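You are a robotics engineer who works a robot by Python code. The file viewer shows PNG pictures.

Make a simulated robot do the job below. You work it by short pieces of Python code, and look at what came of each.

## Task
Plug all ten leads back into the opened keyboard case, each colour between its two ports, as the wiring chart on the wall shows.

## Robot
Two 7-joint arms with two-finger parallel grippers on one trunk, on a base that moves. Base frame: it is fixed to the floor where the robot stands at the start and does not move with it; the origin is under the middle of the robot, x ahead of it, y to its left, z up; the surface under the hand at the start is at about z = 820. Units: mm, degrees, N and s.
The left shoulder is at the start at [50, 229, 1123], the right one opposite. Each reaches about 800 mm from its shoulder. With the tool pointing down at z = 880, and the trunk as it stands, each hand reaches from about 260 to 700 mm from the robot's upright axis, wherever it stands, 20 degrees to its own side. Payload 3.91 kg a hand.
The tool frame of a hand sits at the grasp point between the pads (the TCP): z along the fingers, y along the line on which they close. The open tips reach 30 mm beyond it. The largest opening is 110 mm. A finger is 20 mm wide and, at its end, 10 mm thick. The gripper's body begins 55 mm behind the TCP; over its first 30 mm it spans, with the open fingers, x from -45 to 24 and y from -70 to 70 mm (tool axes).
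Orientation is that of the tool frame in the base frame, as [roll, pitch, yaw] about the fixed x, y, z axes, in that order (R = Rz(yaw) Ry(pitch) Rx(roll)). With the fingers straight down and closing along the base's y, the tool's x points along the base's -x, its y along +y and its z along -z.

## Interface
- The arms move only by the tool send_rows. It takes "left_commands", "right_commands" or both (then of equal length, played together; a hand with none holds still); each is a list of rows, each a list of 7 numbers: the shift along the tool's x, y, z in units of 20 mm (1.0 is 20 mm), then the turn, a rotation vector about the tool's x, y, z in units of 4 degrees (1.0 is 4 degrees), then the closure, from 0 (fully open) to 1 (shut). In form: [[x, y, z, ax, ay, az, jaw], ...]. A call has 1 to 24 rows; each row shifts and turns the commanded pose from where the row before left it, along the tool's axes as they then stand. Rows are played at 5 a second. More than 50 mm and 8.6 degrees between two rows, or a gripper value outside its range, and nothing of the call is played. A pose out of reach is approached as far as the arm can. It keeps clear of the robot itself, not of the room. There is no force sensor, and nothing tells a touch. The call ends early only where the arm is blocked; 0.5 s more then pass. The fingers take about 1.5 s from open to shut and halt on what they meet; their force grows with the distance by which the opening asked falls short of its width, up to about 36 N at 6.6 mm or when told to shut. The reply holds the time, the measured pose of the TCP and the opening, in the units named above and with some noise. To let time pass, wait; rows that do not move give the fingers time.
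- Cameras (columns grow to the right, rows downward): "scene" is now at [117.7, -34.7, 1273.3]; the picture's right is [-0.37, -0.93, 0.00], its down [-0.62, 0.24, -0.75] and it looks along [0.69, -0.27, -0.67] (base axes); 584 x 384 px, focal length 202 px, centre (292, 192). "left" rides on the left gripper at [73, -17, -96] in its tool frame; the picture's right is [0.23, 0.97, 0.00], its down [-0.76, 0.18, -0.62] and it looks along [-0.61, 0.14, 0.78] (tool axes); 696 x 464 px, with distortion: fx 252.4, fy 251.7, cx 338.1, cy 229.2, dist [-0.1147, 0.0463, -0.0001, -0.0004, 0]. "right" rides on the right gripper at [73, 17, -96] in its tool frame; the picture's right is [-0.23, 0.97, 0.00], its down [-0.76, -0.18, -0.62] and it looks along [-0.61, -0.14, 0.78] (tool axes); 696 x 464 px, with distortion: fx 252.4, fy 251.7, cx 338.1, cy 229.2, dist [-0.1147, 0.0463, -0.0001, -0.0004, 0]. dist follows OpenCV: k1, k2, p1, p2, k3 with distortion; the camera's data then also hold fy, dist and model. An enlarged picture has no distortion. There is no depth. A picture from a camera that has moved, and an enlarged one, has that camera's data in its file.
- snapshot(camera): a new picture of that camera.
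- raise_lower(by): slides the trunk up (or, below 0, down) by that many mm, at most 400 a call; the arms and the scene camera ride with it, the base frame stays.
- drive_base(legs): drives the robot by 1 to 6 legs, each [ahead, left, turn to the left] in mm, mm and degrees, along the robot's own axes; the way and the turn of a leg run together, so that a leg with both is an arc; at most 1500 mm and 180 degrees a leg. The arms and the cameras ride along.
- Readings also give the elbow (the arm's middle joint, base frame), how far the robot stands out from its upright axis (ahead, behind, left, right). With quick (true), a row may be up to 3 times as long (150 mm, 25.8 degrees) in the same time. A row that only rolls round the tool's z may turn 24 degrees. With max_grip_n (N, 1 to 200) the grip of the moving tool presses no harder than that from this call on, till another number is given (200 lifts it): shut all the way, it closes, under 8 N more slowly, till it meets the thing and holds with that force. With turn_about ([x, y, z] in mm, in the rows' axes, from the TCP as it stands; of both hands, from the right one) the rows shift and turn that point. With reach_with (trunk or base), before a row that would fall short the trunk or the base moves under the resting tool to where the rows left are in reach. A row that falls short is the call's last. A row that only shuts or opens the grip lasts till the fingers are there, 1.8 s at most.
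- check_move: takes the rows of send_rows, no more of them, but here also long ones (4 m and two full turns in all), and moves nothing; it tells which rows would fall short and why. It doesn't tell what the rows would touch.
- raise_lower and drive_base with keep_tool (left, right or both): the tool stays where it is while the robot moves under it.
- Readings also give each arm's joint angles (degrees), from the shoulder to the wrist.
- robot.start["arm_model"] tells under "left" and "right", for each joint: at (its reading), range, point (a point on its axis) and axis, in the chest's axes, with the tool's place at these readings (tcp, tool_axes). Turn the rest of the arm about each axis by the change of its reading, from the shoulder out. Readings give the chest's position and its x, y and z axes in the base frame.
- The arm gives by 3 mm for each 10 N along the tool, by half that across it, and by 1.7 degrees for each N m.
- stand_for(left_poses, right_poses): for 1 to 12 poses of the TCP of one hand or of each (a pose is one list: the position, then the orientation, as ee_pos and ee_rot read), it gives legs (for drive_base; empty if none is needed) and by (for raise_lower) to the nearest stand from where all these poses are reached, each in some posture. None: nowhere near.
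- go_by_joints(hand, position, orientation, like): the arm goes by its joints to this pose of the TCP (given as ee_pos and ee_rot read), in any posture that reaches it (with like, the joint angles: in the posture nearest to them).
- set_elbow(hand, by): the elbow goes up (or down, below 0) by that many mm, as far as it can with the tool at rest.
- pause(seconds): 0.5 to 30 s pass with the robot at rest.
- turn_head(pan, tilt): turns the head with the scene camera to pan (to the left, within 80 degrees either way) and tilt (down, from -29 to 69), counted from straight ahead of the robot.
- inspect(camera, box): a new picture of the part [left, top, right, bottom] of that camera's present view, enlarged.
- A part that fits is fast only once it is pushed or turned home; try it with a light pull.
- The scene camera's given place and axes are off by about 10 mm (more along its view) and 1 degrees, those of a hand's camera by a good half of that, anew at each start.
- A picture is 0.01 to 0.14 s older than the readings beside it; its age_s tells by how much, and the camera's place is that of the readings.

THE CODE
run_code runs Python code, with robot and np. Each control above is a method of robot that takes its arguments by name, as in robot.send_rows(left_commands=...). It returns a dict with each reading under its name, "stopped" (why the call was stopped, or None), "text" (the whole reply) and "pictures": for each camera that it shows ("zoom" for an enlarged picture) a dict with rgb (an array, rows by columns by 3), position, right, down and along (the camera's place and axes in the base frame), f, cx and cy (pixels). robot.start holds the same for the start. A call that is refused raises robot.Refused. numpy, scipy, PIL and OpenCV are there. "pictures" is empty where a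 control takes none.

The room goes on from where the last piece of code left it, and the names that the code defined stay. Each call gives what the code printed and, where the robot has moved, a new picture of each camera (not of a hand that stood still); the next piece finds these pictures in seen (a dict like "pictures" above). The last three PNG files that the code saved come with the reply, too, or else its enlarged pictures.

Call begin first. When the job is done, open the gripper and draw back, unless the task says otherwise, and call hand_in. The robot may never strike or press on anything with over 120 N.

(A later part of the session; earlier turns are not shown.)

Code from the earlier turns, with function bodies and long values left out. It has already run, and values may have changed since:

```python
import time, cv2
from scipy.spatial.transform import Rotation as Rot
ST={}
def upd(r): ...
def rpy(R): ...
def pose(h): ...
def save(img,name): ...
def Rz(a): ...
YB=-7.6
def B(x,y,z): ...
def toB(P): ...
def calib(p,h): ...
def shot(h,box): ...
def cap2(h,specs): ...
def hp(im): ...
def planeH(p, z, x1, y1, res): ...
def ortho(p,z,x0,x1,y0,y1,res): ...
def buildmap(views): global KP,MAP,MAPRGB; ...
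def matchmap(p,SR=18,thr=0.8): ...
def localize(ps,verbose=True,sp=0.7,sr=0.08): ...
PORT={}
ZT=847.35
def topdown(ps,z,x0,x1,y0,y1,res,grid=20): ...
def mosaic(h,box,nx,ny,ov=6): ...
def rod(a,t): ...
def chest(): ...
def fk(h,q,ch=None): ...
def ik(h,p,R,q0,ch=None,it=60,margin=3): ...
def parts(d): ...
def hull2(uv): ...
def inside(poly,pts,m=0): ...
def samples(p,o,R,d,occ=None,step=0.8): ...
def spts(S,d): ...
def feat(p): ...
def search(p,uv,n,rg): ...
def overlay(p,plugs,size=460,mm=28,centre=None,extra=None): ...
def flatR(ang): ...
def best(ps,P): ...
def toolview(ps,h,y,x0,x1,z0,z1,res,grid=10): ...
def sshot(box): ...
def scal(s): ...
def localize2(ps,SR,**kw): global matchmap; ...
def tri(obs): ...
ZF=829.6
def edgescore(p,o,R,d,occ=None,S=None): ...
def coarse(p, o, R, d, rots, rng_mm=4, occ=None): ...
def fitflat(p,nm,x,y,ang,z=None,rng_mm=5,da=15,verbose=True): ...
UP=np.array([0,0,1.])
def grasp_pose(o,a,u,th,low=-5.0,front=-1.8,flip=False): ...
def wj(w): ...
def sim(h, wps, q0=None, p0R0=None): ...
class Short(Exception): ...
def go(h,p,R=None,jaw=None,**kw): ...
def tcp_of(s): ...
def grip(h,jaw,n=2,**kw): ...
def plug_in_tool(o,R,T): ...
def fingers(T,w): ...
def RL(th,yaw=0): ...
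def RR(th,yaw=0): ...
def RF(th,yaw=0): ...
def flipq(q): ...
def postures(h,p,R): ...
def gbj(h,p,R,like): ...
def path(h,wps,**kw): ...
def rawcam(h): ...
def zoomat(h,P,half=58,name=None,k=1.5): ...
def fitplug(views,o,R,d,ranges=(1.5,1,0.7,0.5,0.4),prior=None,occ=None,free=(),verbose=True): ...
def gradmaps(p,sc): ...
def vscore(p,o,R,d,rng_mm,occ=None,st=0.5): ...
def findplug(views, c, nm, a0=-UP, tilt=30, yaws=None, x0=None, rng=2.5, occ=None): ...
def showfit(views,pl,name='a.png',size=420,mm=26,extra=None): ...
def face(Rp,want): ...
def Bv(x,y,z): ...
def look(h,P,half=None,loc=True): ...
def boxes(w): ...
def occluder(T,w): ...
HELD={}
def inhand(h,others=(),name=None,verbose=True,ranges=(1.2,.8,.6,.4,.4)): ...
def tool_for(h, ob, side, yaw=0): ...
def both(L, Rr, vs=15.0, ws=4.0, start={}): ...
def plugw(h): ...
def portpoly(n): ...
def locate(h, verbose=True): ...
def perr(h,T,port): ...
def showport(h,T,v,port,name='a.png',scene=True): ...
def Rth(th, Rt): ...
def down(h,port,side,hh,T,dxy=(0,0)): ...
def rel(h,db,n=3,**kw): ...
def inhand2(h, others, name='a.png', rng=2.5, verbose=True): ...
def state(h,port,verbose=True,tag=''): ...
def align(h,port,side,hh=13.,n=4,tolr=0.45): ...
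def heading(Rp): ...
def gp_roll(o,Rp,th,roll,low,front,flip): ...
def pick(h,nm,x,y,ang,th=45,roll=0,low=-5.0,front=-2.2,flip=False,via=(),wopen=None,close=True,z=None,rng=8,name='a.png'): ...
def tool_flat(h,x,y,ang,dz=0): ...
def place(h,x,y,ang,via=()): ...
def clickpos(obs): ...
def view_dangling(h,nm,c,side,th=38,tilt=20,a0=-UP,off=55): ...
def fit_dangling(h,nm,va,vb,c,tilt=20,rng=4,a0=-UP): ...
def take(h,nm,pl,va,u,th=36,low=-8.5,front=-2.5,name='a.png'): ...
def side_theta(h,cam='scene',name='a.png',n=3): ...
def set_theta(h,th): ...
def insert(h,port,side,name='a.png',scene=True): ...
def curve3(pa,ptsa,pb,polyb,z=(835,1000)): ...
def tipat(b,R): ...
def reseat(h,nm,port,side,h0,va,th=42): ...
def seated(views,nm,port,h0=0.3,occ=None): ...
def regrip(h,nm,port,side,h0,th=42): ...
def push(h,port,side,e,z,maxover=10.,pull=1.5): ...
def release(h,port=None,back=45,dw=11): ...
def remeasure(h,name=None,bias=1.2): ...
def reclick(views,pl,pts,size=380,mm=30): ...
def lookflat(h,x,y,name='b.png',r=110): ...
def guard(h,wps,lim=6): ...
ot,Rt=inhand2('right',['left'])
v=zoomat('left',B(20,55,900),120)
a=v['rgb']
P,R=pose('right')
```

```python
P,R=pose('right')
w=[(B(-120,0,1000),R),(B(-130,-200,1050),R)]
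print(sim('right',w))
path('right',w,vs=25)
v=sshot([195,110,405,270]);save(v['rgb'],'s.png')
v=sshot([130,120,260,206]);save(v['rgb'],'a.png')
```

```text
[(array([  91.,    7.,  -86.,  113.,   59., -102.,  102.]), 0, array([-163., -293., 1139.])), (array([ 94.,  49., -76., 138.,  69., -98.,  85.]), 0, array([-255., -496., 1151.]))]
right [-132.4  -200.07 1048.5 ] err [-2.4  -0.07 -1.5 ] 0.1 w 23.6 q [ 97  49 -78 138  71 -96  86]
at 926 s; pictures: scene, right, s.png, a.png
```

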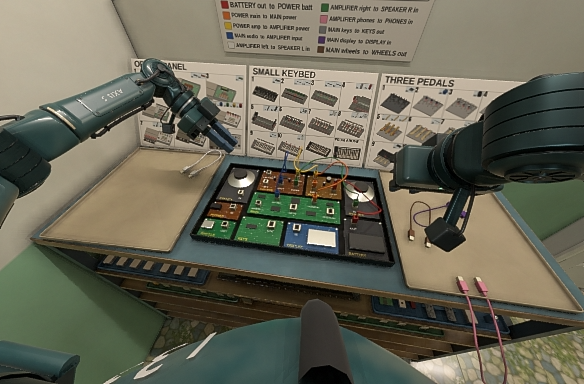

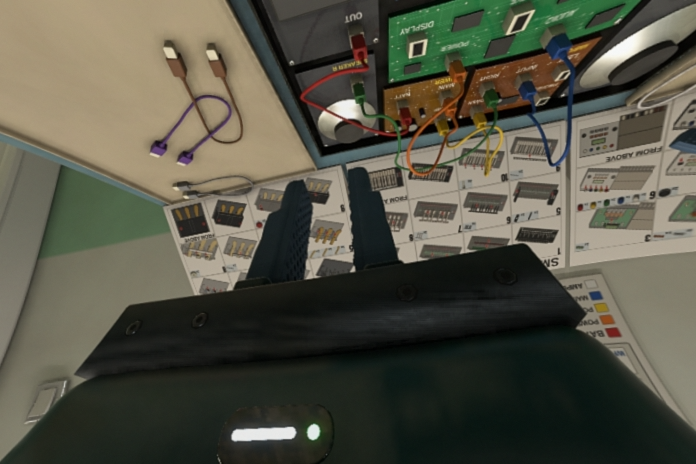

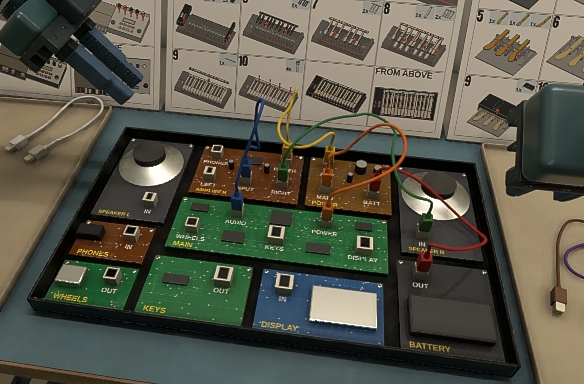

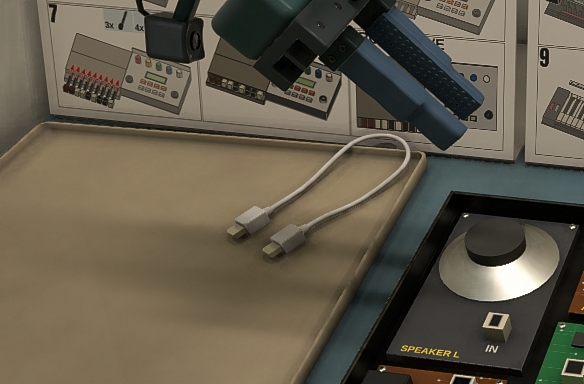

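```python
print(ST['left_joint angles'],[j['range'] for j in robot.start['arm_model']['left']['joints']] if 'joints' in robot.start['arm_model']['left'] else robot.start['arm_model']['left'].keys())
for (x,y,ang,th,fl) in[(55,358,155,100,True),(55,358,155,100,False),(-35,370,300,100,True),(-35,370,300,100,False),(-35,370,300,42,False),(-35,370,330,42,False),(-35,370,0,42,False),(-35,370,30,42,False),(-35,370,30,100,False),(-35,370,30,100,True)]:
    pg,Rg=gp_roll(B(x,y,ZF),flatR(ang),th,0,-4.5,0,fl)
    print((x,y,ang,th,fl))
    for o in postures('left',pg,Rg):print('   ',o)
lookflat('scene',80,360,r=130)
```

```text
[82.9, 45.9, -76.8, 62.5, -58.4, 83.2, 105.2] dict_keys(['at', 'range', 'point', 'axis', 'slides', 'tcp', 'tool_axes'])
(55, 358, 155, 100, True)
    (array([ 82.,  50., -93.,  61., -88.,  70., -14.]), 0, array([-264.,  408., 1096.]))
    (array([ 82.,  50., -92.,  61.,  92., -70., 166.]), 0, array([-264.,  408., 1095.]))
    (array([ 83.,  50., -94.,  61., -87.,  70., -14.]), 0, array([-264.,  408., 1097.]))
(55, 358, 155, 100, False)
    (array([  65.,   54.,  -68.,   81., -115.,   76., -167.]), np.float64(63.7), array([-295.,  424., 1050.]))
    (array([ 83.,  50., -95.,  61.,  94., -69., -14.]), 0, array([-263.,  408., 1100.]))
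    (array([ 83.,  50., -95.,  61., -86.,  69., 166.]), 0, array([-263.,  408., 1100.]))
(-35, 370, 300, 100, True)
    (array([  96.,   62., -110.,  107., -110.,   84., -165.]), np.float64(80.0), array([-313.,  447., 1137.]))
    (array([  88.,   59., -102.,   81.,   85.,  -84.,  -37.]), 0, array([-298.,  437., 1115.]))
    (array([  88.,   59., -103.,   81.,  -95.,   84.,  143.]), 0, array([-298.,  437., 1117.]))
(-35, 370, 300, 100, False)
    (array([  86.,   59., -100.,   81.,  -96.,   85.,  -37.]), 0, array([-299.,  438., 1111.]))
    (array([ 86.,  59., -99.,  81.,  84., -85., 143.]), 0, array([-300.,  438., 1110.]))
    (array([ 85.,  59., -98.,  81., -97.,  86., -37.]), 0, array([-300.,  438., 1108.]))
(-35, 370, 300, 42, False)
    (array([ 68.,  77., -91.,  74., -35.,  56., -91.]), 0, array([-395.,  481., 1094.]))
    (array([ 69.,  77., -92.,  74., 145., -55.,  89.]), 0, array([-395.,  481., 1094.]))
    (array([ 70.,  77., -93.,  74., -34.,  55., -91.]), 0, array([-395.,  481., 1095.]))
(-35, 370, 330, 42, False)
    (array([ 69.,  88., -96.,  99., -57.,  21., -49.]), 0, array([-448.,  492., 1113.]))
    (array([ 69.,  88., -96.,  99., 123., -21., 131.]), 0, array([-448.,  492., 1113.]))
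    (array([  80.,   88., -107.,   99.,  -56.,   21.,  -49.]), 0, array([-447.,  492., 1115.]))
(-35, 370, 0, 42, False)
    (array([  65.,   87.,  -94.,  115., -153.,   30.,   66.]), 0, array([-446.,  491., 1111.]))
    (array([  92.,   87., -121.,  115.,   26.,  -30., -111.]), 0, array([-442.,  491., 1117.]))
    (array([  82.,   87., -111.,  115., -154.,   30.,   68.]), 0, array([-444.,  491., 1114.]))
(-35, 370, 30, 42, False)
    (array([  88.,   39., -138.,  116., -159.,  102., -169.]), np.float64(80.0), array([-228.,  369., 1102.]))
    (array([  95.,   72., -126.,  119.,   21.,  -64.,  -74.]), 0, array([-366.,  473., 1124.]))
    (array([  86.,   74., -116.,  119., -160.,   66.,  103.]), 0, array([-373.,  476., 1111.]))
(-35, 370, 30, 100, False)
    (array([  71.,   37., -142.,    5., -161., -112., -169.]), np.float64(80.0), array([-240.,  360., 1030.]))
    (array([  81.,   59.,  -92.,   73.,   95.,  -87., -136.]), 0, array([-302.,  438., 1098.]))
    (array([ 84.,  59., -97.,  73., -83.,  85.,  43.]), 0, array([-300.,  438., 1106.]))
(-35, 370, 30, 100, True)
    (array([  86.,   59.,  -99.,   73.,  -81.,   84., -137.]), 0, array([-299.,  438., 1110.]))
    (array([ 86.,  59., -99.,  73.,  99., -84.,  43.]), 0, array([-299.,  438., 1110.]))
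    (array([  76.,   27.,   -8.,    5., -161.,  106.,  166.]), np.float64(80.0), array([-202.,  321., 1078.]))
at 926 s; pictures: b.png
```

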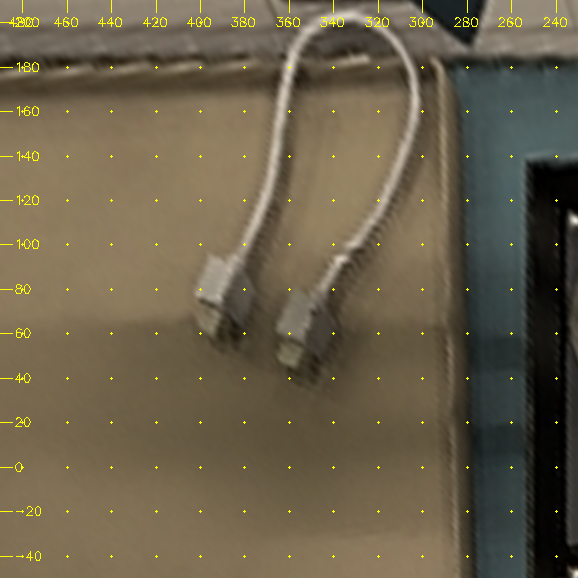

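```python
pg,Rg=gp_roll(B(55,358,ZF),flatR(155),100,0,-4.5,0,True)
P,R=pose('left')
Rm=R@Rot.from_rotvec(Rot.from_matrix(R.T@Rg).as_rotvec()*0.5).as_matrix()
w=[(B(20,280,990),Rm),(pg+UP*70,Rg)]
print(guard('left',w))
path('left',[(a,b,wj(40)) for a,b in w],vs=20,ws=6);upd(robot.pause(seconds=0.5))
lookflat('left',70,370,r=70)
zoomat('left',B(62,375,ZF),90,'a.png',1)
None
```

```text
Traceback (most recent call last):
  File "code131", line 5, in <module>
    print(guard('left',w))
          ~~~~~^^^^^^^^^^
  File "code116", line 3, in guard
    s=sim(h,wps)
  File "code28", line 16, in sim
    q=np.array(q0 if q0 is not None else ST[h+'_joint angles'],float);p,R=p0R0 if p0R0 else pose(h);out=[]
                                                                                            ~~~~^^^
  File "code2", line 14, in pose
    def pose(h): return np.array(ST[h+'_ee_pos'],float),Rm(ST[h+'_ee_rot'])
                                                        ~~^^^^^^^^^^^^^^^^^
TypeError: 'numpy.ndarray' object is not callable
at 926 s; pictures: none, as the robot has not moved
```

```python
import linecache
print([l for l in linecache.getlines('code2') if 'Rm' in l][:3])
def Rm(e):return Rot.from_euler('xyz',e,degrees=True).as_matrix()
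print(np.abs(pose('left')[1]-R).max())
import types
FUN={k:v for k,v in globals().items() if isinstance(v,types.FunctionType)}
print(sorted(FUN))
```

```text
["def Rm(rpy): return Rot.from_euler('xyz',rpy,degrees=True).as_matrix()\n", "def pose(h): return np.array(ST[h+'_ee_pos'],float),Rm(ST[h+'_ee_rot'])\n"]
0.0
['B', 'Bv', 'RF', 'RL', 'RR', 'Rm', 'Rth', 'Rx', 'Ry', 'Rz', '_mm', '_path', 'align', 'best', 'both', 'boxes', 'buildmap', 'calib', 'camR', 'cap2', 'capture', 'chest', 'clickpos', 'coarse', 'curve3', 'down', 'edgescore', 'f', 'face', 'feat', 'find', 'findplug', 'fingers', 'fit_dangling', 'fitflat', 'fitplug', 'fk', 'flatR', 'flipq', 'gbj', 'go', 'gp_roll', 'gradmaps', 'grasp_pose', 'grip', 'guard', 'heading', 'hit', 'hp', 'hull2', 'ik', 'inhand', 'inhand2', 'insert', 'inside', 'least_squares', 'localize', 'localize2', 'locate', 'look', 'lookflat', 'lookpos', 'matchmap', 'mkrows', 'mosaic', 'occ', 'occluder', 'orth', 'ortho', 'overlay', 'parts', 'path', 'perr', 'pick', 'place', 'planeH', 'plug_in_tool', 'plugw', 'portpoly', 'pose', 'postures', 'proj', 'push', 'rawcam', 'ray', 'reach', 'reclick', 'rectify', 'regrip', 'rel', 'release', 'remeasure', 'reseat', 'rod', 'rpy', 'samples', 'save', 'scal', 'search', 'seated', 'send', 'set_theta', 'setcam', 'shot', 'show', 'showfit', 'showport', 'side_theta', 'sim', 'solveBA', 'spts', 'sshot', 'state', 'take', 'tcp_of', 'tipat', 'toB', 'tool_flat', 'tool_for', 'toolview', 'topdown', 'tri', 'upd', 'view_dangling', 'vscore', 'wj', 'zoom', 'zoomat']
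at 926 s; pictures: none, as the robot has not moved
```

```python
def mid(Ra,Rb,t=.5):return Ra@Rot.from_rotvec(Rot.from_matrix(Ra.T@Rb).as_rotvec()*t).as_matrix()
pg,Rg=gp_roll(B(55,358,ZF),flatR(155),100,0,-4.5,0,True)
P,R=pose('left')
w=[(B(20,280,990),mid(R,Rg)),(pg+UP*70,Rg)]
print(guard('left',w))
path('left',[(a,b,wj(40)) for a,b in w],vs=20,ws=6);upd(robot.pause(seconds=0.5))
lookflat('left',70,370,r=70)
zoomat('left',B(62,375,ZF),90,'a.png',1)
None
```

```text
[(array([ 89.,  48., -79.,  63., -74.,  98.,  48.]), 0, array([-254.,  401., 1125.])), (array([ 84.,  51., -83.,  64., -92.,  81., -13.]), 0, array([-268.,  413., 1109.]))]
left [ 60.02 354.65 924.1 ] err [ 0.39 -1.19 -1.88] 0.4 w 39.5 q [ 84  51 -82  64 -93  82 -13]
at 932 s; pictures: scene, left, b.png, a.png
```

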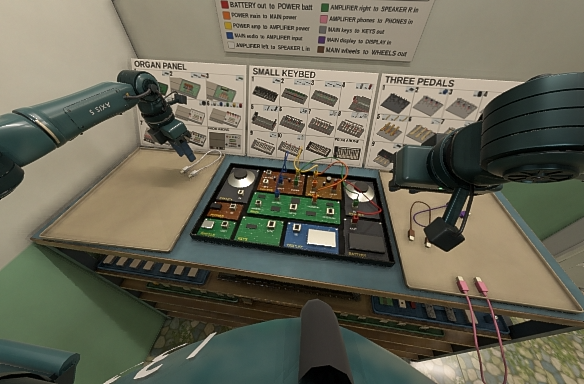

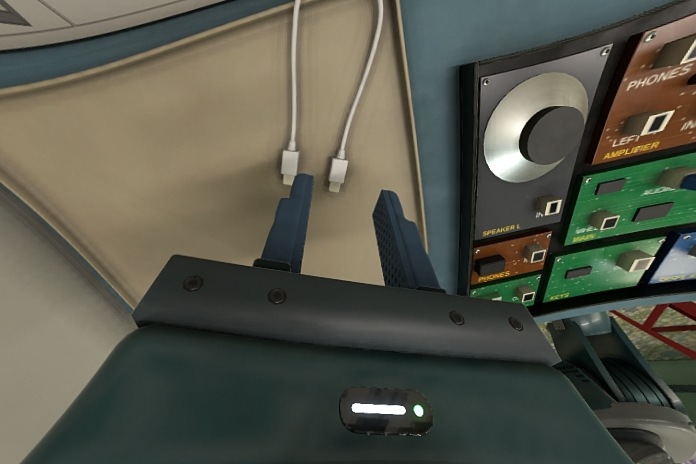

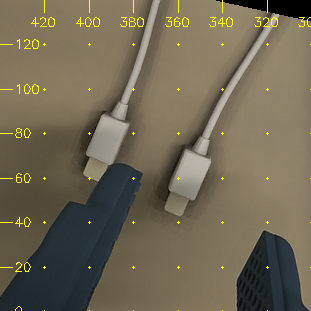

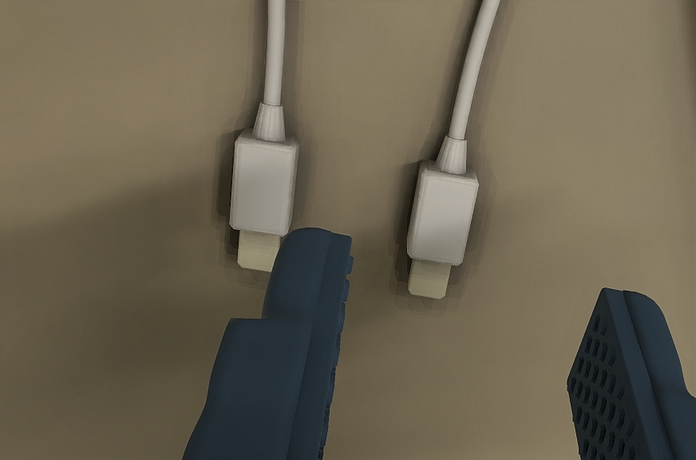

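```python
o,Rp=pick('left','white',68,396,160,th=100,low=-4.5,front=0,flip=True)
```

```text
left [ 70.84 395.34 909.7 ] err [-0.33  0.5  -1.13] 0.3 w 39.5 q [ 83  50 -81  54 -93  80 -17]
white [ 68.34 394.67 829.36] ang 157.2 score 0.83 inl 0.99
white [ 68.6  395.11 829.36] ang 156.7 score 0.85 inl 0.81
left [ 74.77 392.33 855.5 ] err [ 1.47 -0.75 -0.25] 0.3 w 23.7 q [ 77  47 -82  50 -92  74 -22]
left width 12.0
at 937 s; pictures: scene, left, a.png
```

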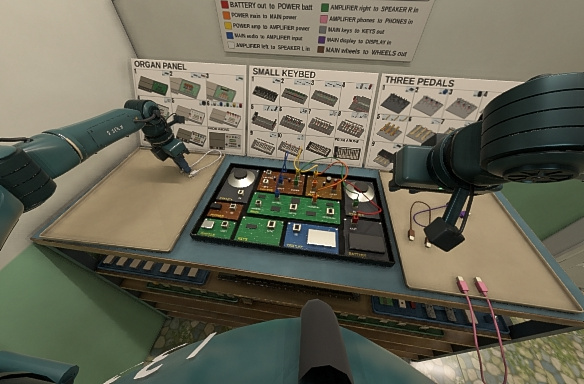

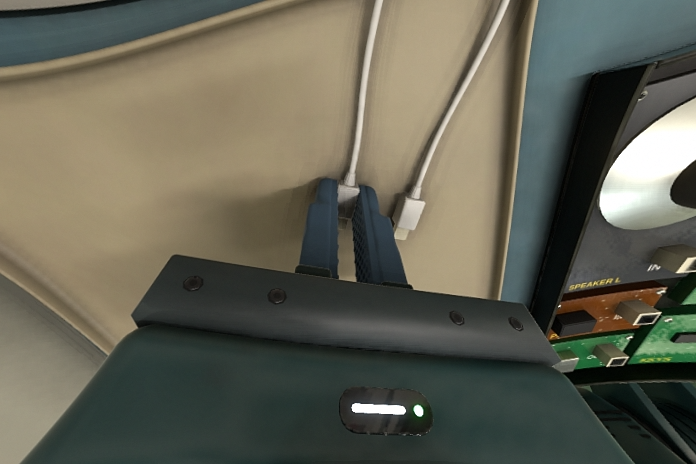

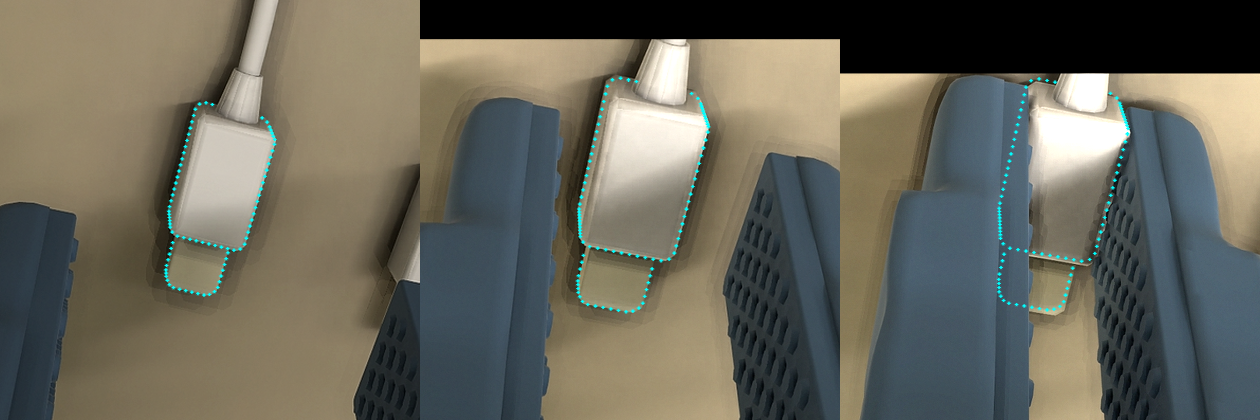

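```python
via=[tool_flat('left',68,396,157,40),tool_flat('left',10,410,200,50),tool_flat('left',-30,400,250,45)]
print(guard('left',via+[tool_flat('left',-35,370,300,0)]))
place('left',-35,370,300,via)
lookflat('scene',30,380,r=150);zoomat('left',B(-35,370,ZF),90,'a.png',1);None
```

```text
[(array([ 81.,  49., -81.,  52., -92.,  79., -20.]), 0, array([-258.,  402., 1096.])), (array([ 81.,  62., -83.,  75., -99.,  80.,  33.]), 0, array([-313.,  446., 1104.])), (array([  81.,   65.,  -84.,   85., -104.,   87.,   90.]), 0, array([-328.,  455., 1104.])), (array([  76.,   59.,  -84.,   81., -103.,   90.,  142.]), 0, array([-304.,  438., 1084.]))]
left [-37.54 374.32 876.9 ] err [-0.3  -0.29  0.92] 0.7 w 12.0 q [  79   60  -84   82 -101   94  142]
left [-37.16 375.28 857.1 ] err [0.08 0.67 0.52] 0.3 w 12.0 q [  77   59  -84   81 -102   91  142]
left width 24.6
at 948 s; pictures: scene, left, b.png, a.png
```

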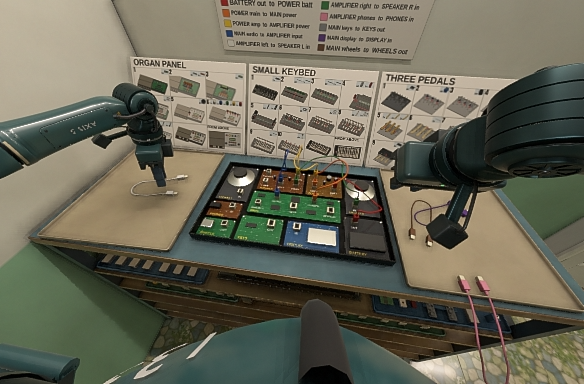

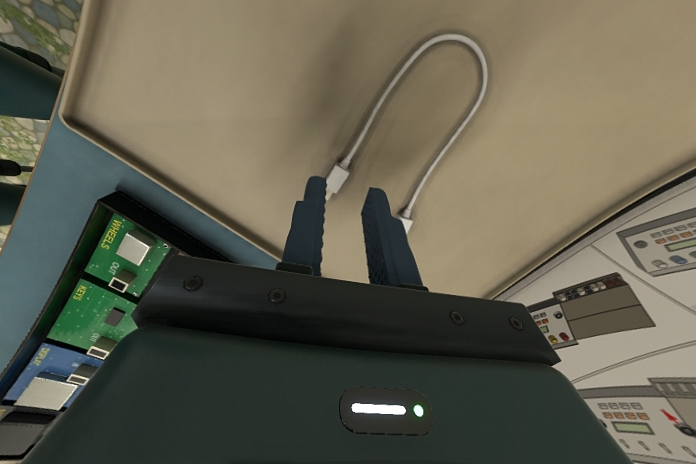

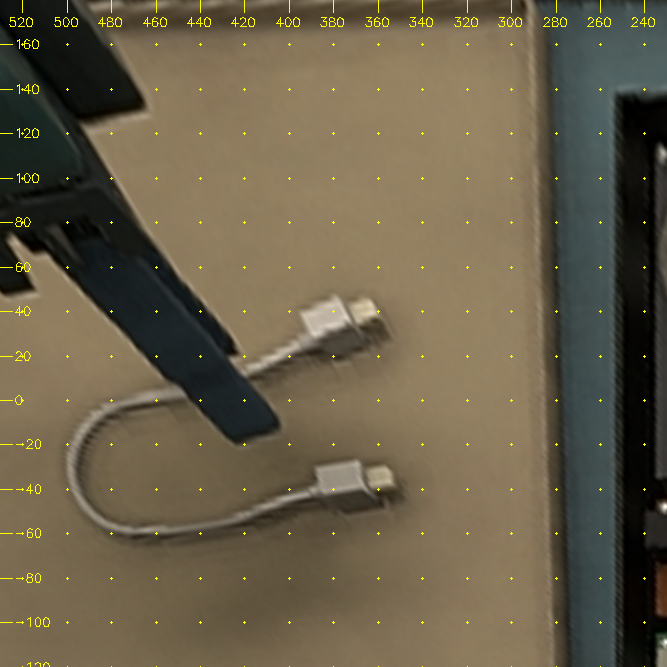

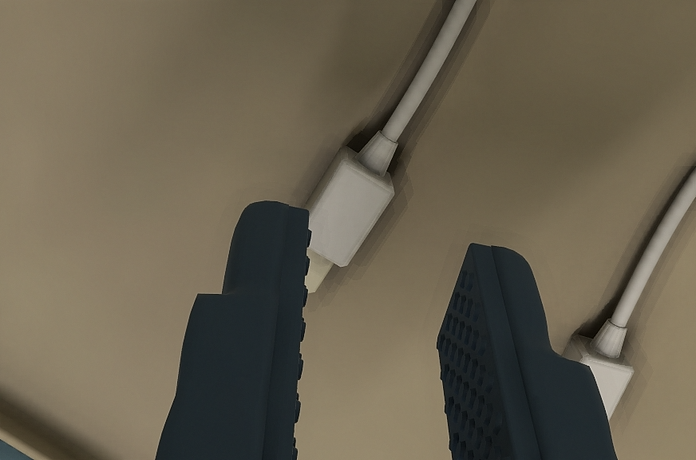

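```python
for (x,y,ang) in[(-38,367,275),(33,370,288)]:
    pg,Rg=gp_roll(B(x,y,ZF),flatR(ang),42,0,-5,-2.2,False)
    print((x,y,ang))
    for o in postures('left',pg,Rg):print('   ',o)
    for o in postures('left',pg+UP*45-Rg[:,2]*10,Rg):print('      ',o)
print(ST['left_joint angles'])
pg,Rg=gp_roll(B(-38,367,ZF),flatR(275),42,0,-5,-2.2,False)
w=[(B(-30,370,950),RF(0,a)) for a in(-80,-140,-200,-260)]+[(pg+UP*45-Rg[:,2]*10,Rg)]
for s_ in sim('left',w):print(s_)
print(rpy(pose('left')[1]),rpy(RF(0,-60)))
```

```text
(-38, 367, 275)
    (array([  72.,   63.,  -91.,   50.,  -38.,   84., -110.]), 0, array([-325.,  449., 1070.]))
    (array([ 72.,  63., -91.,  50., 143., -84.,  70.]), 0, array([-325.,  448., 1071.]))
    (array([  68.,   63.,  -83.,   50.,  -42.,   86., -108.]), 0, array([-328.,  448., 1062.]))
       (array([  78.,   66.,  -90.,   53.,  -40.,   88., -104.]), 0, array([-335.,  456., 1090.]))
       (array([ 79.,  66., -91.,  53., 141., -88.,  75.]), 0, array([-335.,  456., 1091.]))
       (array([  73.,   66.,  -82.,   53.,  -44.,   90., -103.]), 0, array([-336.,  456., 1081.]))
(33, 370, 288)
    (array([  72.,   54.,  -87.,   36.,  -38.,   80., -102.]), 0, array([-287.,  421., 1058.]))
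    (array([ 72.,  54., -87.,  36., 143., -80.,  78.]), 0, array([-288.,  421., 1059.]))
    (array([  68.,   54.,  -79.,   36.,  -44.,   81., -101.]), 0, array([-290.,  420., 1051.]))
       (array([ 77.,  58., -87.,  41., -40.,  83., -97.]), 0, array([-299.,  434., 1082.]))
       (array([ 78.,  58., -88.,  42., 140., -82.,  83.]), 0, array([-299.,  434., 1082.]))
       (array([ 74.,  58., -79.,  41., -45.,  84., -95.]), 0, array([-300.,  434., 1073.]))
[81.2, 60.0, -82.1, 82.5, -100.5, 97.4, 142.0]
(array([ 84.,  63., -78.,  83., -93.,  96., 119.]), 0, array([-318.,  449., 1108.]))
(array([ 85.,  63., -79.,  83., -93.,  96.,  59.]), 0, array([-319.,  449., 1109.]))
(array([ 85.,  63., -79.,  83., -93.,  96.,  -1.]), 0, array([-319.,  449., 1110.]))
(array([ 85.,  63., -80.,  83., -93.,  96., -61.]), 0, array([-319.,  449., 1111.]))
(array([  67.,   65.,  -71.,   53.,  -49.,   92., -101.]), 0, array([-338.,  455., 1069.]))
[-179.9  -10.   112.7] [180.    0.  112.4]
at 948 s; pictures: none, as the robot has not moved
```

```python
o,Rp=pick('left','white',-38,367,277,th=42,via=w[:-1])
```

```text
left [-42.1  403.98 901.6 ] err [ 0.48 -0.33 -1.17] 0.3 w 39.5 q [ 63  66 -67  56 -50  89 -99]
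white [-37.38 365.66 829.35] ang -80.1 score 0.60 inl 0.78
white [-37.42 364.95 829.35] ang -80.1 score 0.64 inl 0.89
left [-41.8  394.94 852.  ] err [0.82 0.29 1.17] 0.0 w 23.8 q [  61   66  -73   56  -46   82 -102]
left width 11.4
at 963 s; pictures: scene, left, a.png
```

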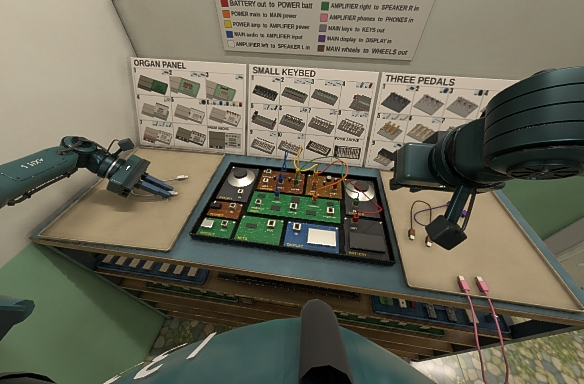

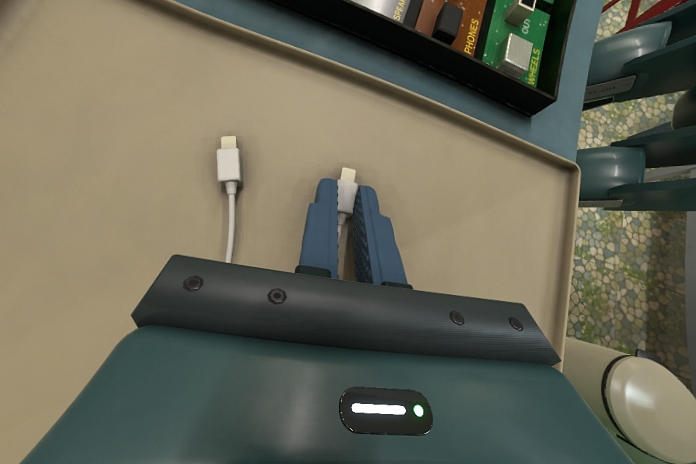

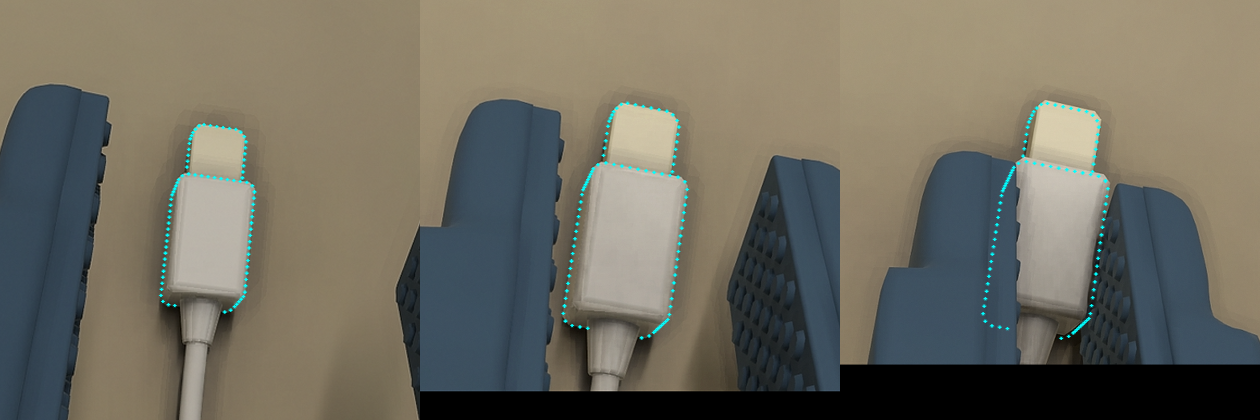

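```python
P,R=pose('left');go('left',P+UP*40,R,vs=10);remeasure('left','a.png')
P,R=pose('left')
Rh=RL(42,-10)
print(toB(P),Rz(-YB)@R,Rz(-YB)@Rh)
w=[(B(-50,370,1000),R),(B(-70,330,1100),R@Rz(60)),(B(-90,220,1170),R@Rz(120)),(B(-115,50,1170),Rh)]
for s_ in sim('left',w):print(s_)
```

```text
left [-42.39 395.57 891.3 ] err [-0.46  0.44 -0.9 ] 0.2 w 11.4 q [ 64  68 -71  59 -47  84 -97]
fit n 82 inl 0.73 med 0.109 sd [0.13 0.3  0.71 1.15 0.65 0.43] off []
left in hand [ 4.04 -0.24 38.04] tip [10.88 -0.12 45.59] theta 42.2 n [ 0.01 -1.    0.01] loc [None]
theta used 41.5
[-42.39 395.57 891.3 ] [[ 0.12 -0.98  0.13]
 [-0.66 -0.17 -0.73]
 [ 0.74 -0.   -0.67]] [[ 0.13  0.98 -0.12]
 [ 0.73 -0.17 -0.66]
 [-0.67  0.   -0.74]]
(array([ 75.,  73., -68.,  72., -49.,  88., -81.]), 0, array([-372.,  474., 1101.]))
(array([  81.,   74.,  -59.,   81.,  -50.,   94., -124.]), 0, array([-374.,  476., 1117.]))
(array([  85.,   66.,  -50.,   96.,  -53.,   90., -159.]), 0, array([-338.,  460., 1124.]))
(array([  80.,   36.,  -32.,  117.,  -71.,  102., -167.]), np.float64(80.0), array([-221.,  359., 1095.]))
at 964 s; pictures: scene, left, a.png
```

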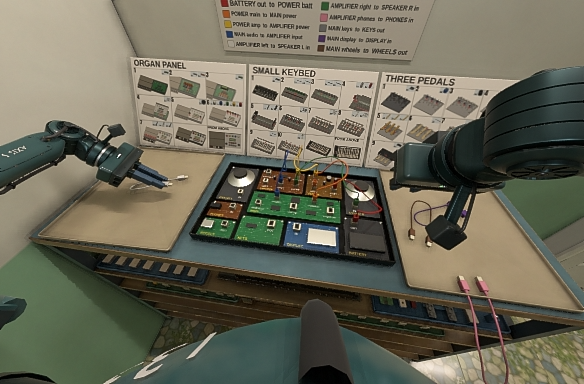

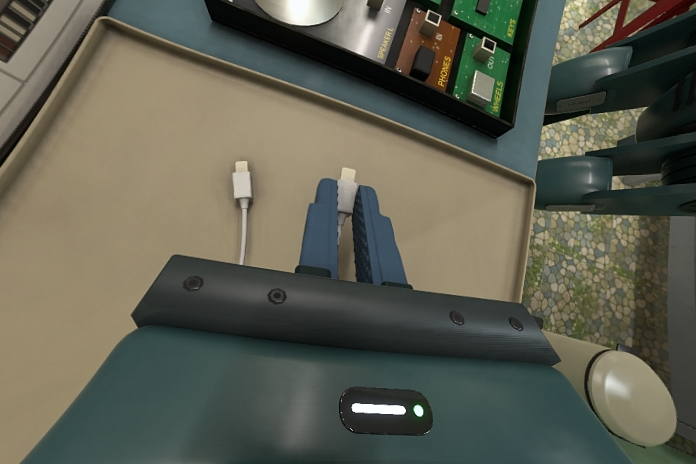

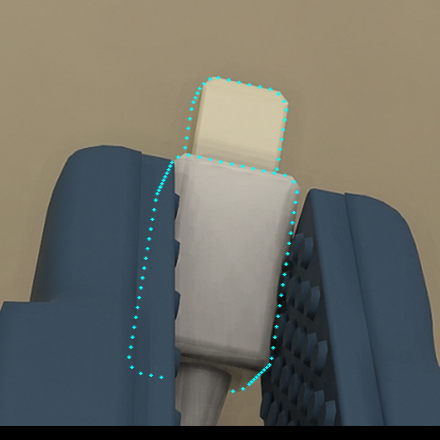

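```python
w=[(B(-30,370,1000),R),(B(-30,360,1110),R@Rz(-60)),(B(-60,310,1175),R@Rz(-120)),(B(-115,200,1185),Rh),(B(-115,70,1175),Rh)]
for s_ in guard('left',w):print(s_)
path('left',w[:3],vs=20,ws=7);upd(robot.pause(seconds=0.5))
v=sshot([100,60,330,212]);save(v['rgb'],'s.png')
```

```text
(array([ 76.,  69., -69.,  66., -50.,  90., -82.]), 0, array([-351.,  466., 1099.]))
(array([ 94.,  66., -72.,  64., -50.,  99., -11.]), 0, array([-335.,  459., 1137.]))
(array([105.,  68., -76.,  76., -46.,  97.,  62.]), 0, array([-349.,  463., 1160.]))
(array([112.,  62., -82.,  91., -40.,  97., 124.]), 0, array([-328.,  448., 1185.]))
(array([112.,  50., -83.,  98., -42.,  81., 136.]), 0, array([-276.,  406., 1204.]))
left [ -60.7  310.5 1174.5] err [-0.7  0.5 -0.5] 0.4 w 11.5 q [100  68 -70  76 -48  98  62]
at 970 s; pictures: scene, left, s.png
```

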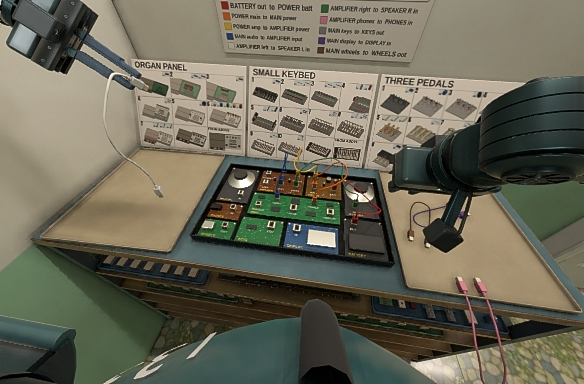

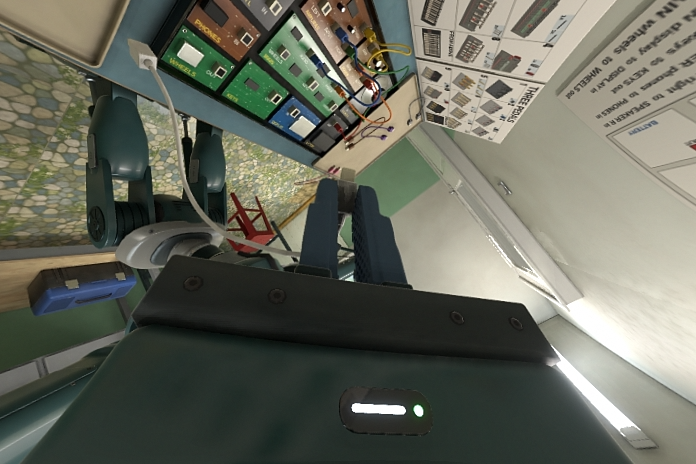

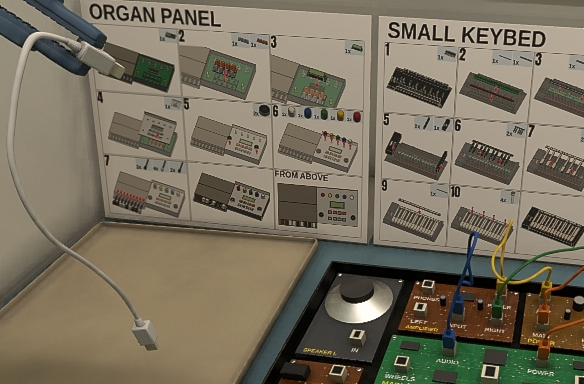

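```python
path('left',w[3:],vs=15,ws=6);upd(robot.pause(seconds=2))
v1=sshot([195,60,425,212]);save(v1['rgb'],'s.png')
```

```text
left [-114.59   68.65 1176.4 ] err [ 0.41 -1.35  1.4 ] 0.2 w 11.4 q [108  49 -78  98 -44  83 138]
at 979 s; pictures: scene, left, s.png
```

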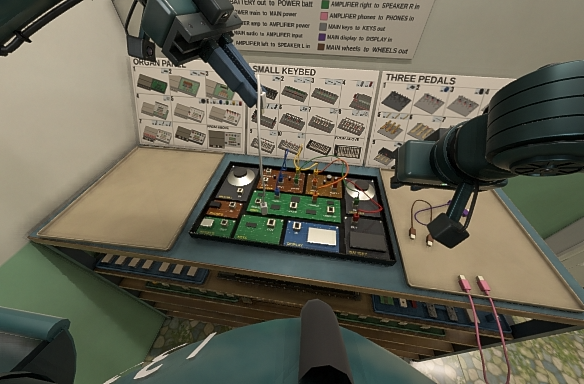

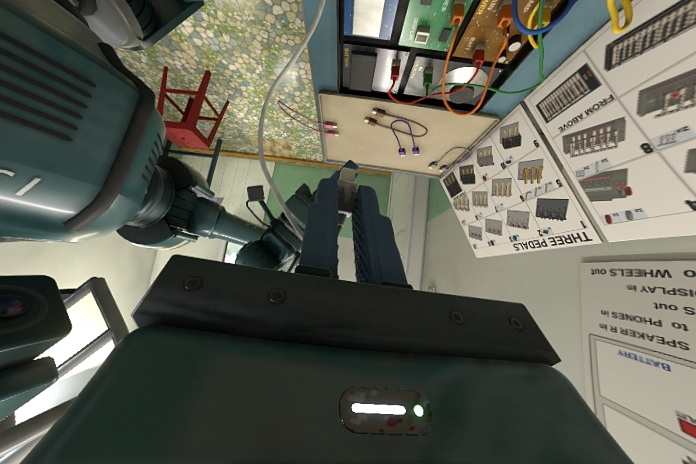

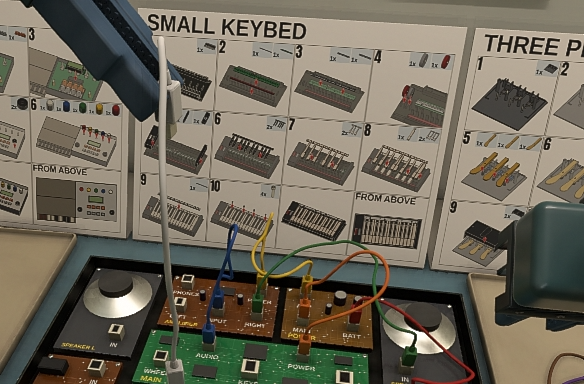

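```python
w=[(B(-130,-110,1040),RR(38,0))]
print(guard('right',w))
path('right',[(w[0][0],w[0][1],wj(45))],vs=20,ws=6);upd(robot.pause(seconds=1.5))
v1=sshot([215,160,315,240]);save(v1['rgb'],'s.png')
```

```text
[(array([ 86.,  48., -71., 117., 108., -69., -21.]), 0, array([-249., -491., 1110.]))]
right [-128.17 -107.8  1040.5 ] err [1.83 2.2  0.5 ] 0.3 w 44.6 q [ 82  46 -69 116 105 -71 -21]
at 984 s; pictures: scene, right, s.png
```

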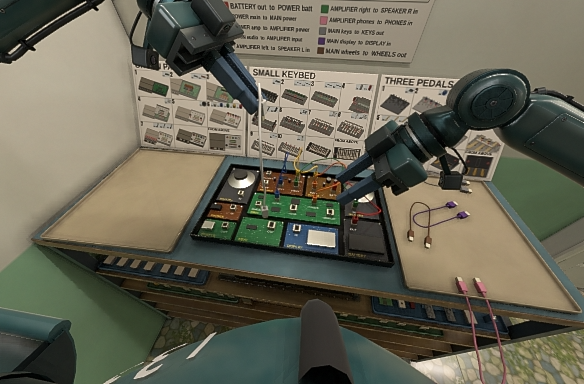

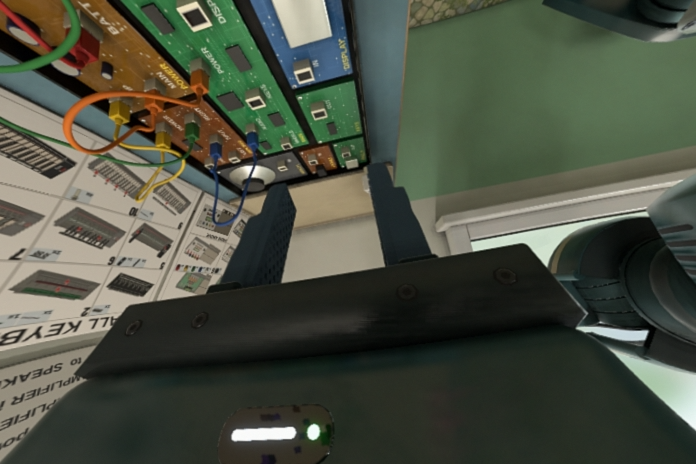

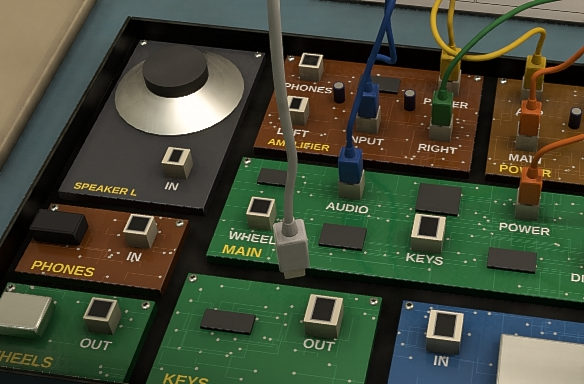

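```python
v2=calib(seen['right'],'right')
c=clickpos([(v1,291,243),(v2,369,184)])
zoomat('right',c,70,'a.png',1);None
```

```text
plug at [-153.01   48.71  960.69] [0.1 0.1]
at 984 s; pictures: a.png
```

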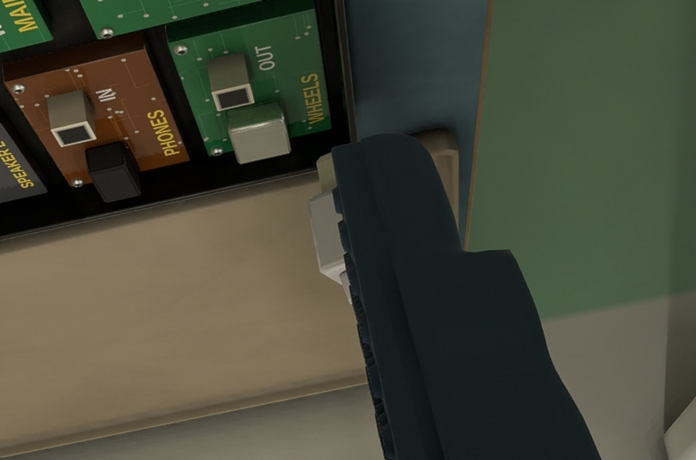

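```python
P,R=pose('left');go('left',P+Bv(30,0,10),R,vs=6);upd(robot.pause(seconds=1))
c=B(-127,48,971)
va,vb=view_dangling('right','white',c,(0,-1))
save(np.hstack([cv2.resize(va['rgb'],(576,384)),vb['rgb']]),'b.png')
pl=fit_dangling('right','white',va,vb,c,tilt=30,rng=6)
```

```text
left [ -83.9    69.31 1186.7 ] err [0.55 0.14 0.3 ] 0.1 w 11.4 q [107  45 -77  90 -45  86 135]
right [-127.32  -25.66 1008.  ] err [-0.32 -1.32  0.71] 0.3 w 44.6 q [ 81  32 -73 112  95 -67 -12]
fit n 179 inl 0.87 med 0.084 sd [0.1  0.29 0.15 0.94 0.37 1.33] off [-0.03  0.01 -0.03]
white o [-122.58   47.28  957.95] axis [-0.01 -0.02 -1.  ] x [ 0.36 -0.93  0.01] score 0.79
at 989 s; pictures: scene, right, left, b.png, a.png
```

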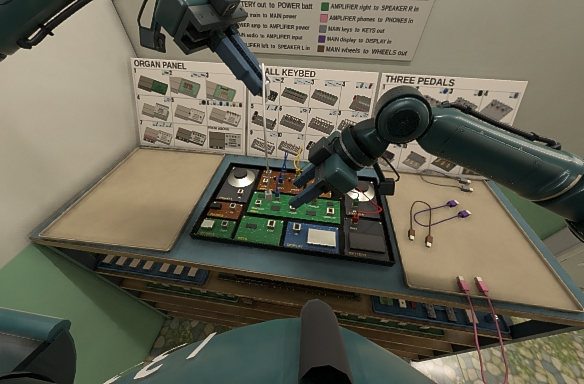

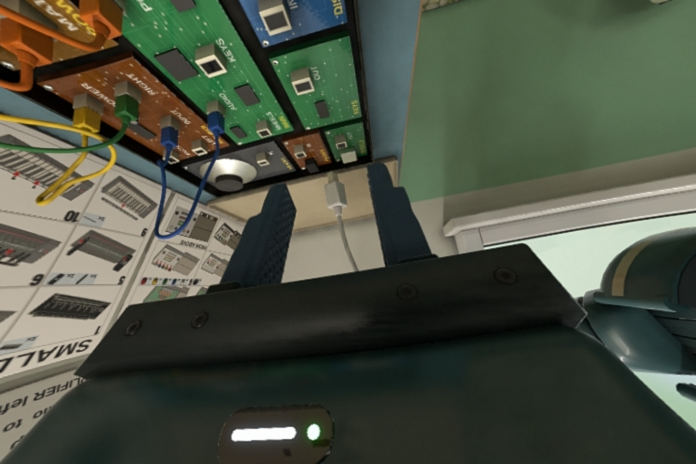

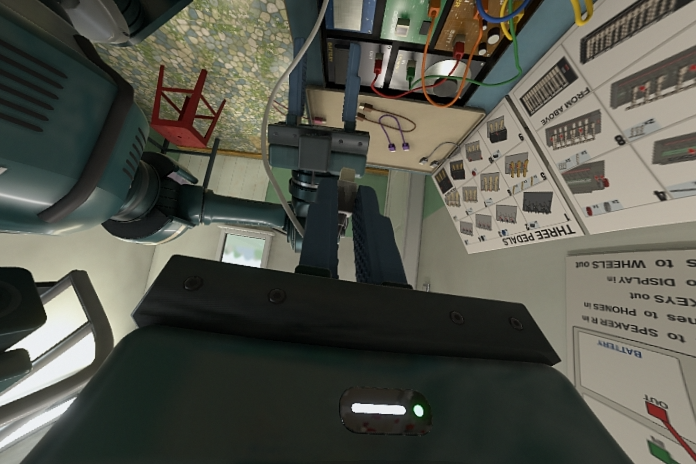

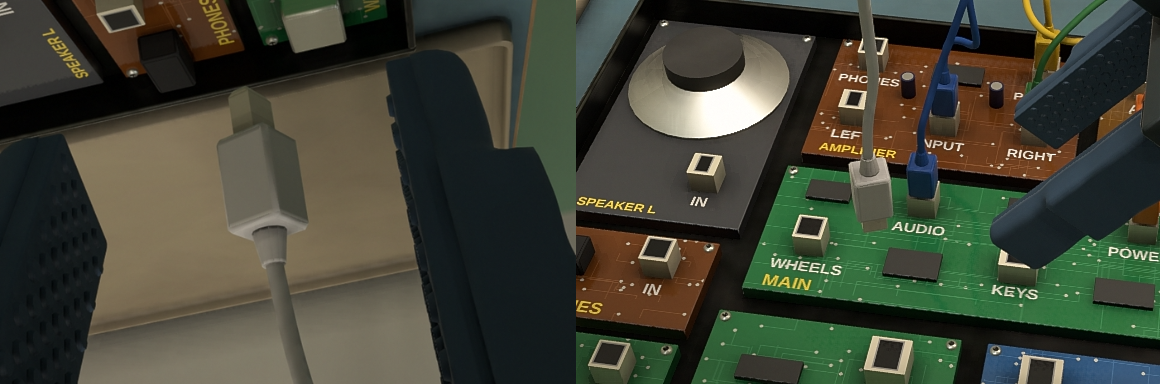

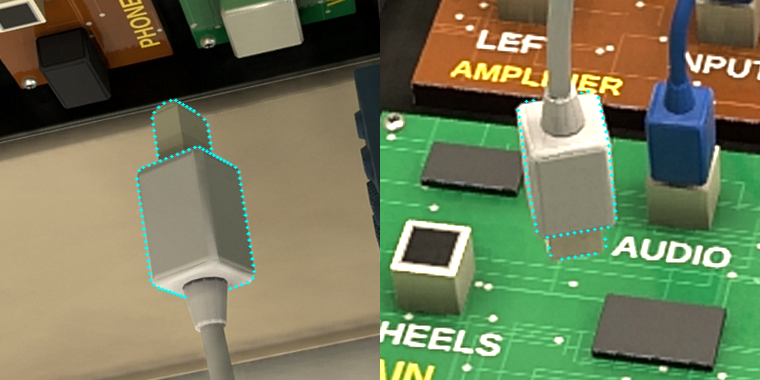

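```python
u=face(pl[1],Bv(0,-1,0))
pg,Rg=grasp_pose(pl[0],pl[1][:,2],u,36,low=-8.5,front=-2.5)
print(guard('right',[(pg+u*30,Rg),(pg,Rg)]))
take('right','white',pl,va,u,36)
```

```text
[(array([ 81.,  21., -74.,  93., 105., -76., -40.]), 0, array([-179., -367., 1081.])), (array([ 81.,  17., -75.,  93., 104., -75., -37.]), 0, array([-174., -346., 1082.]))]
moved [ 0.18 -0.05 -0.35] score 0.77 inl 0.96
moved [-0.24  0.03 -0.12] score 0.73 inl 0.96
expected [ 5.87 -0.08 35.37]
right width 11.3
fit n 86 inl 0.87 med 0.081 sd [0.08 0.67 0.41 1.1  0.32 0.56] off []
right in hand [ 5.79 -0.13 35.69] tip [11.83 -0.17 43.9 ] theta 36.3 n [0. 1. 0.] loc [0.15]
theta used 35.7
at 996 s; pictures: scene, right, a.png
```

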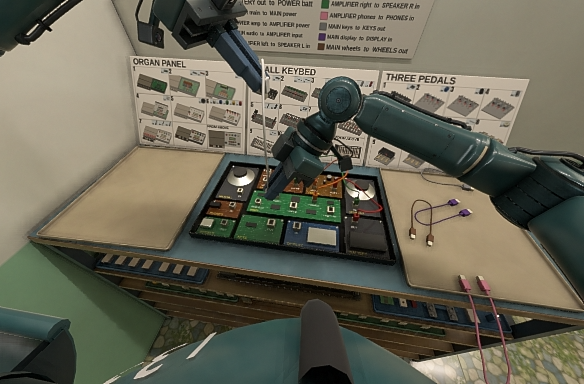

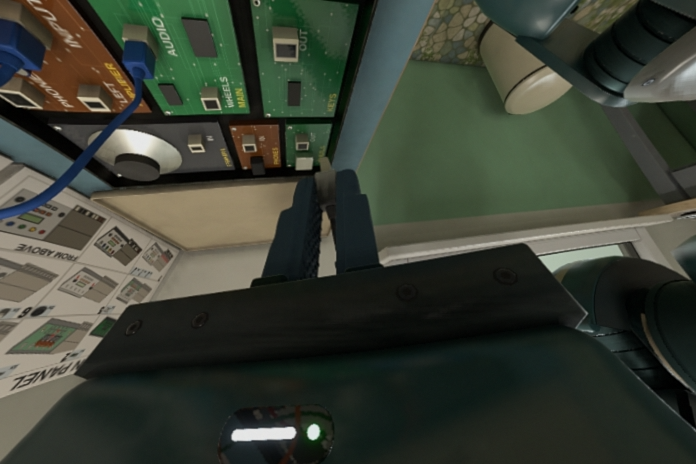

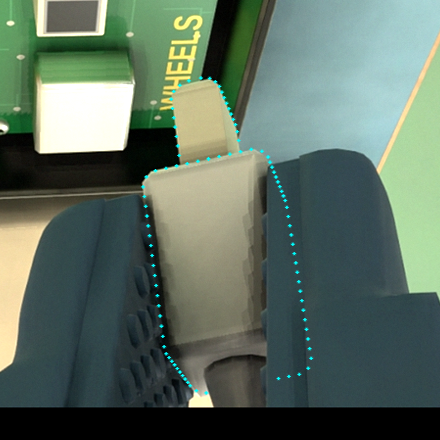

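```python
p=PORT['white1']
def tool_R(h,ob,R):return B(*ob)-R@HELD[h]['o'],R
print(plugw('left'),plugw('right'))
Rw=RR(HELD['right'] and 35.7,-15)
print(Rz(-YB)@Rw[:,2],Rz(-YB)@pose('right')[1][:,2])
L=[tool_for('left',(-10,125,1060),(0,1)),tool_for('left',(p['x'],p['y']+8,ZT+80),(0,1)),tool_for('left',(p['x'],p['y'],ZT+24),(0,1))]
Rr=[tool_R('right',(-115,45,965),RR(35.7,0)),tool_R('right',(-90,55,960),Rw),tool_R('right',(-80,60,950),Rw)]
print(guard('left',L));print(guard('right',Rr))
both(L,Rr,vs=14);upd(robot.pause(seconds=1))
ot,Rt=inhand2('left',['scene'])
```

```text
[ -88.15   47.24 1155.73] [-123.21   48.57  956.98]
[ 0.15  0.56 -0.81] [-0.22  0.53 -0.82]
[(array([ 98.,  51., -82.,  82., -52.,  82., 124.]), 0, array([-266.,  410., 1153.])), (array([ 85.,  42., -85.,  68., -56.,  73., 110.]), 0, array([-230.,  373., 1101.])), (array([ 80.,  40., -86.,  66., -56.,  68., 107.]), 0, array([-228.,  366., 1077.]))]
[(array([ 84.,  22., -78., 104.,  93., -66.,  -9.]), 0, array([-178., -371., 1095.])), (array([ 86.,  20., -81., 104.,  83., -63.,  10.]), 0, array([-175., -361., 1104.])), (array([ 86.,  19., -82., 101.,  82., -62.,   8.]), 0, array([-173., -355., 1099.]))]
left [ 47.9  127.15 902.  ] err [-0.45  1.46 -0.51] q [ 83  40 -92  66 -52  68 105]
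right [-83.01  43.71 983.6 ] err [ 1.28 -0.79  1.24] q [ 86  18 -81 101  84 -62   8]
fit n 83 inl 0.92 med 0.056 sd [0.06 0.58 0.22 0.84 0.31 0.59] off []
left in hand [ 4.33 -0.33 37.49] tip [11.05 -0.31 45.16] theta 41.3 n [ 0. -1.  0.] loc [0.15]
depth shift 1.25 per view [1.25] [0.39] loc [0.15, 0.15]
fit n 110 inl 0.88 med 0.079 sd [0.06 0.49 0.19 0.87 0.35 0.6 ] off [-0. -0. -0.]
left 2-view in hand [ 4.07 -0.25 37.97] theta 41.2
at 1004 s; pictures: scene, right, left, a.png
```

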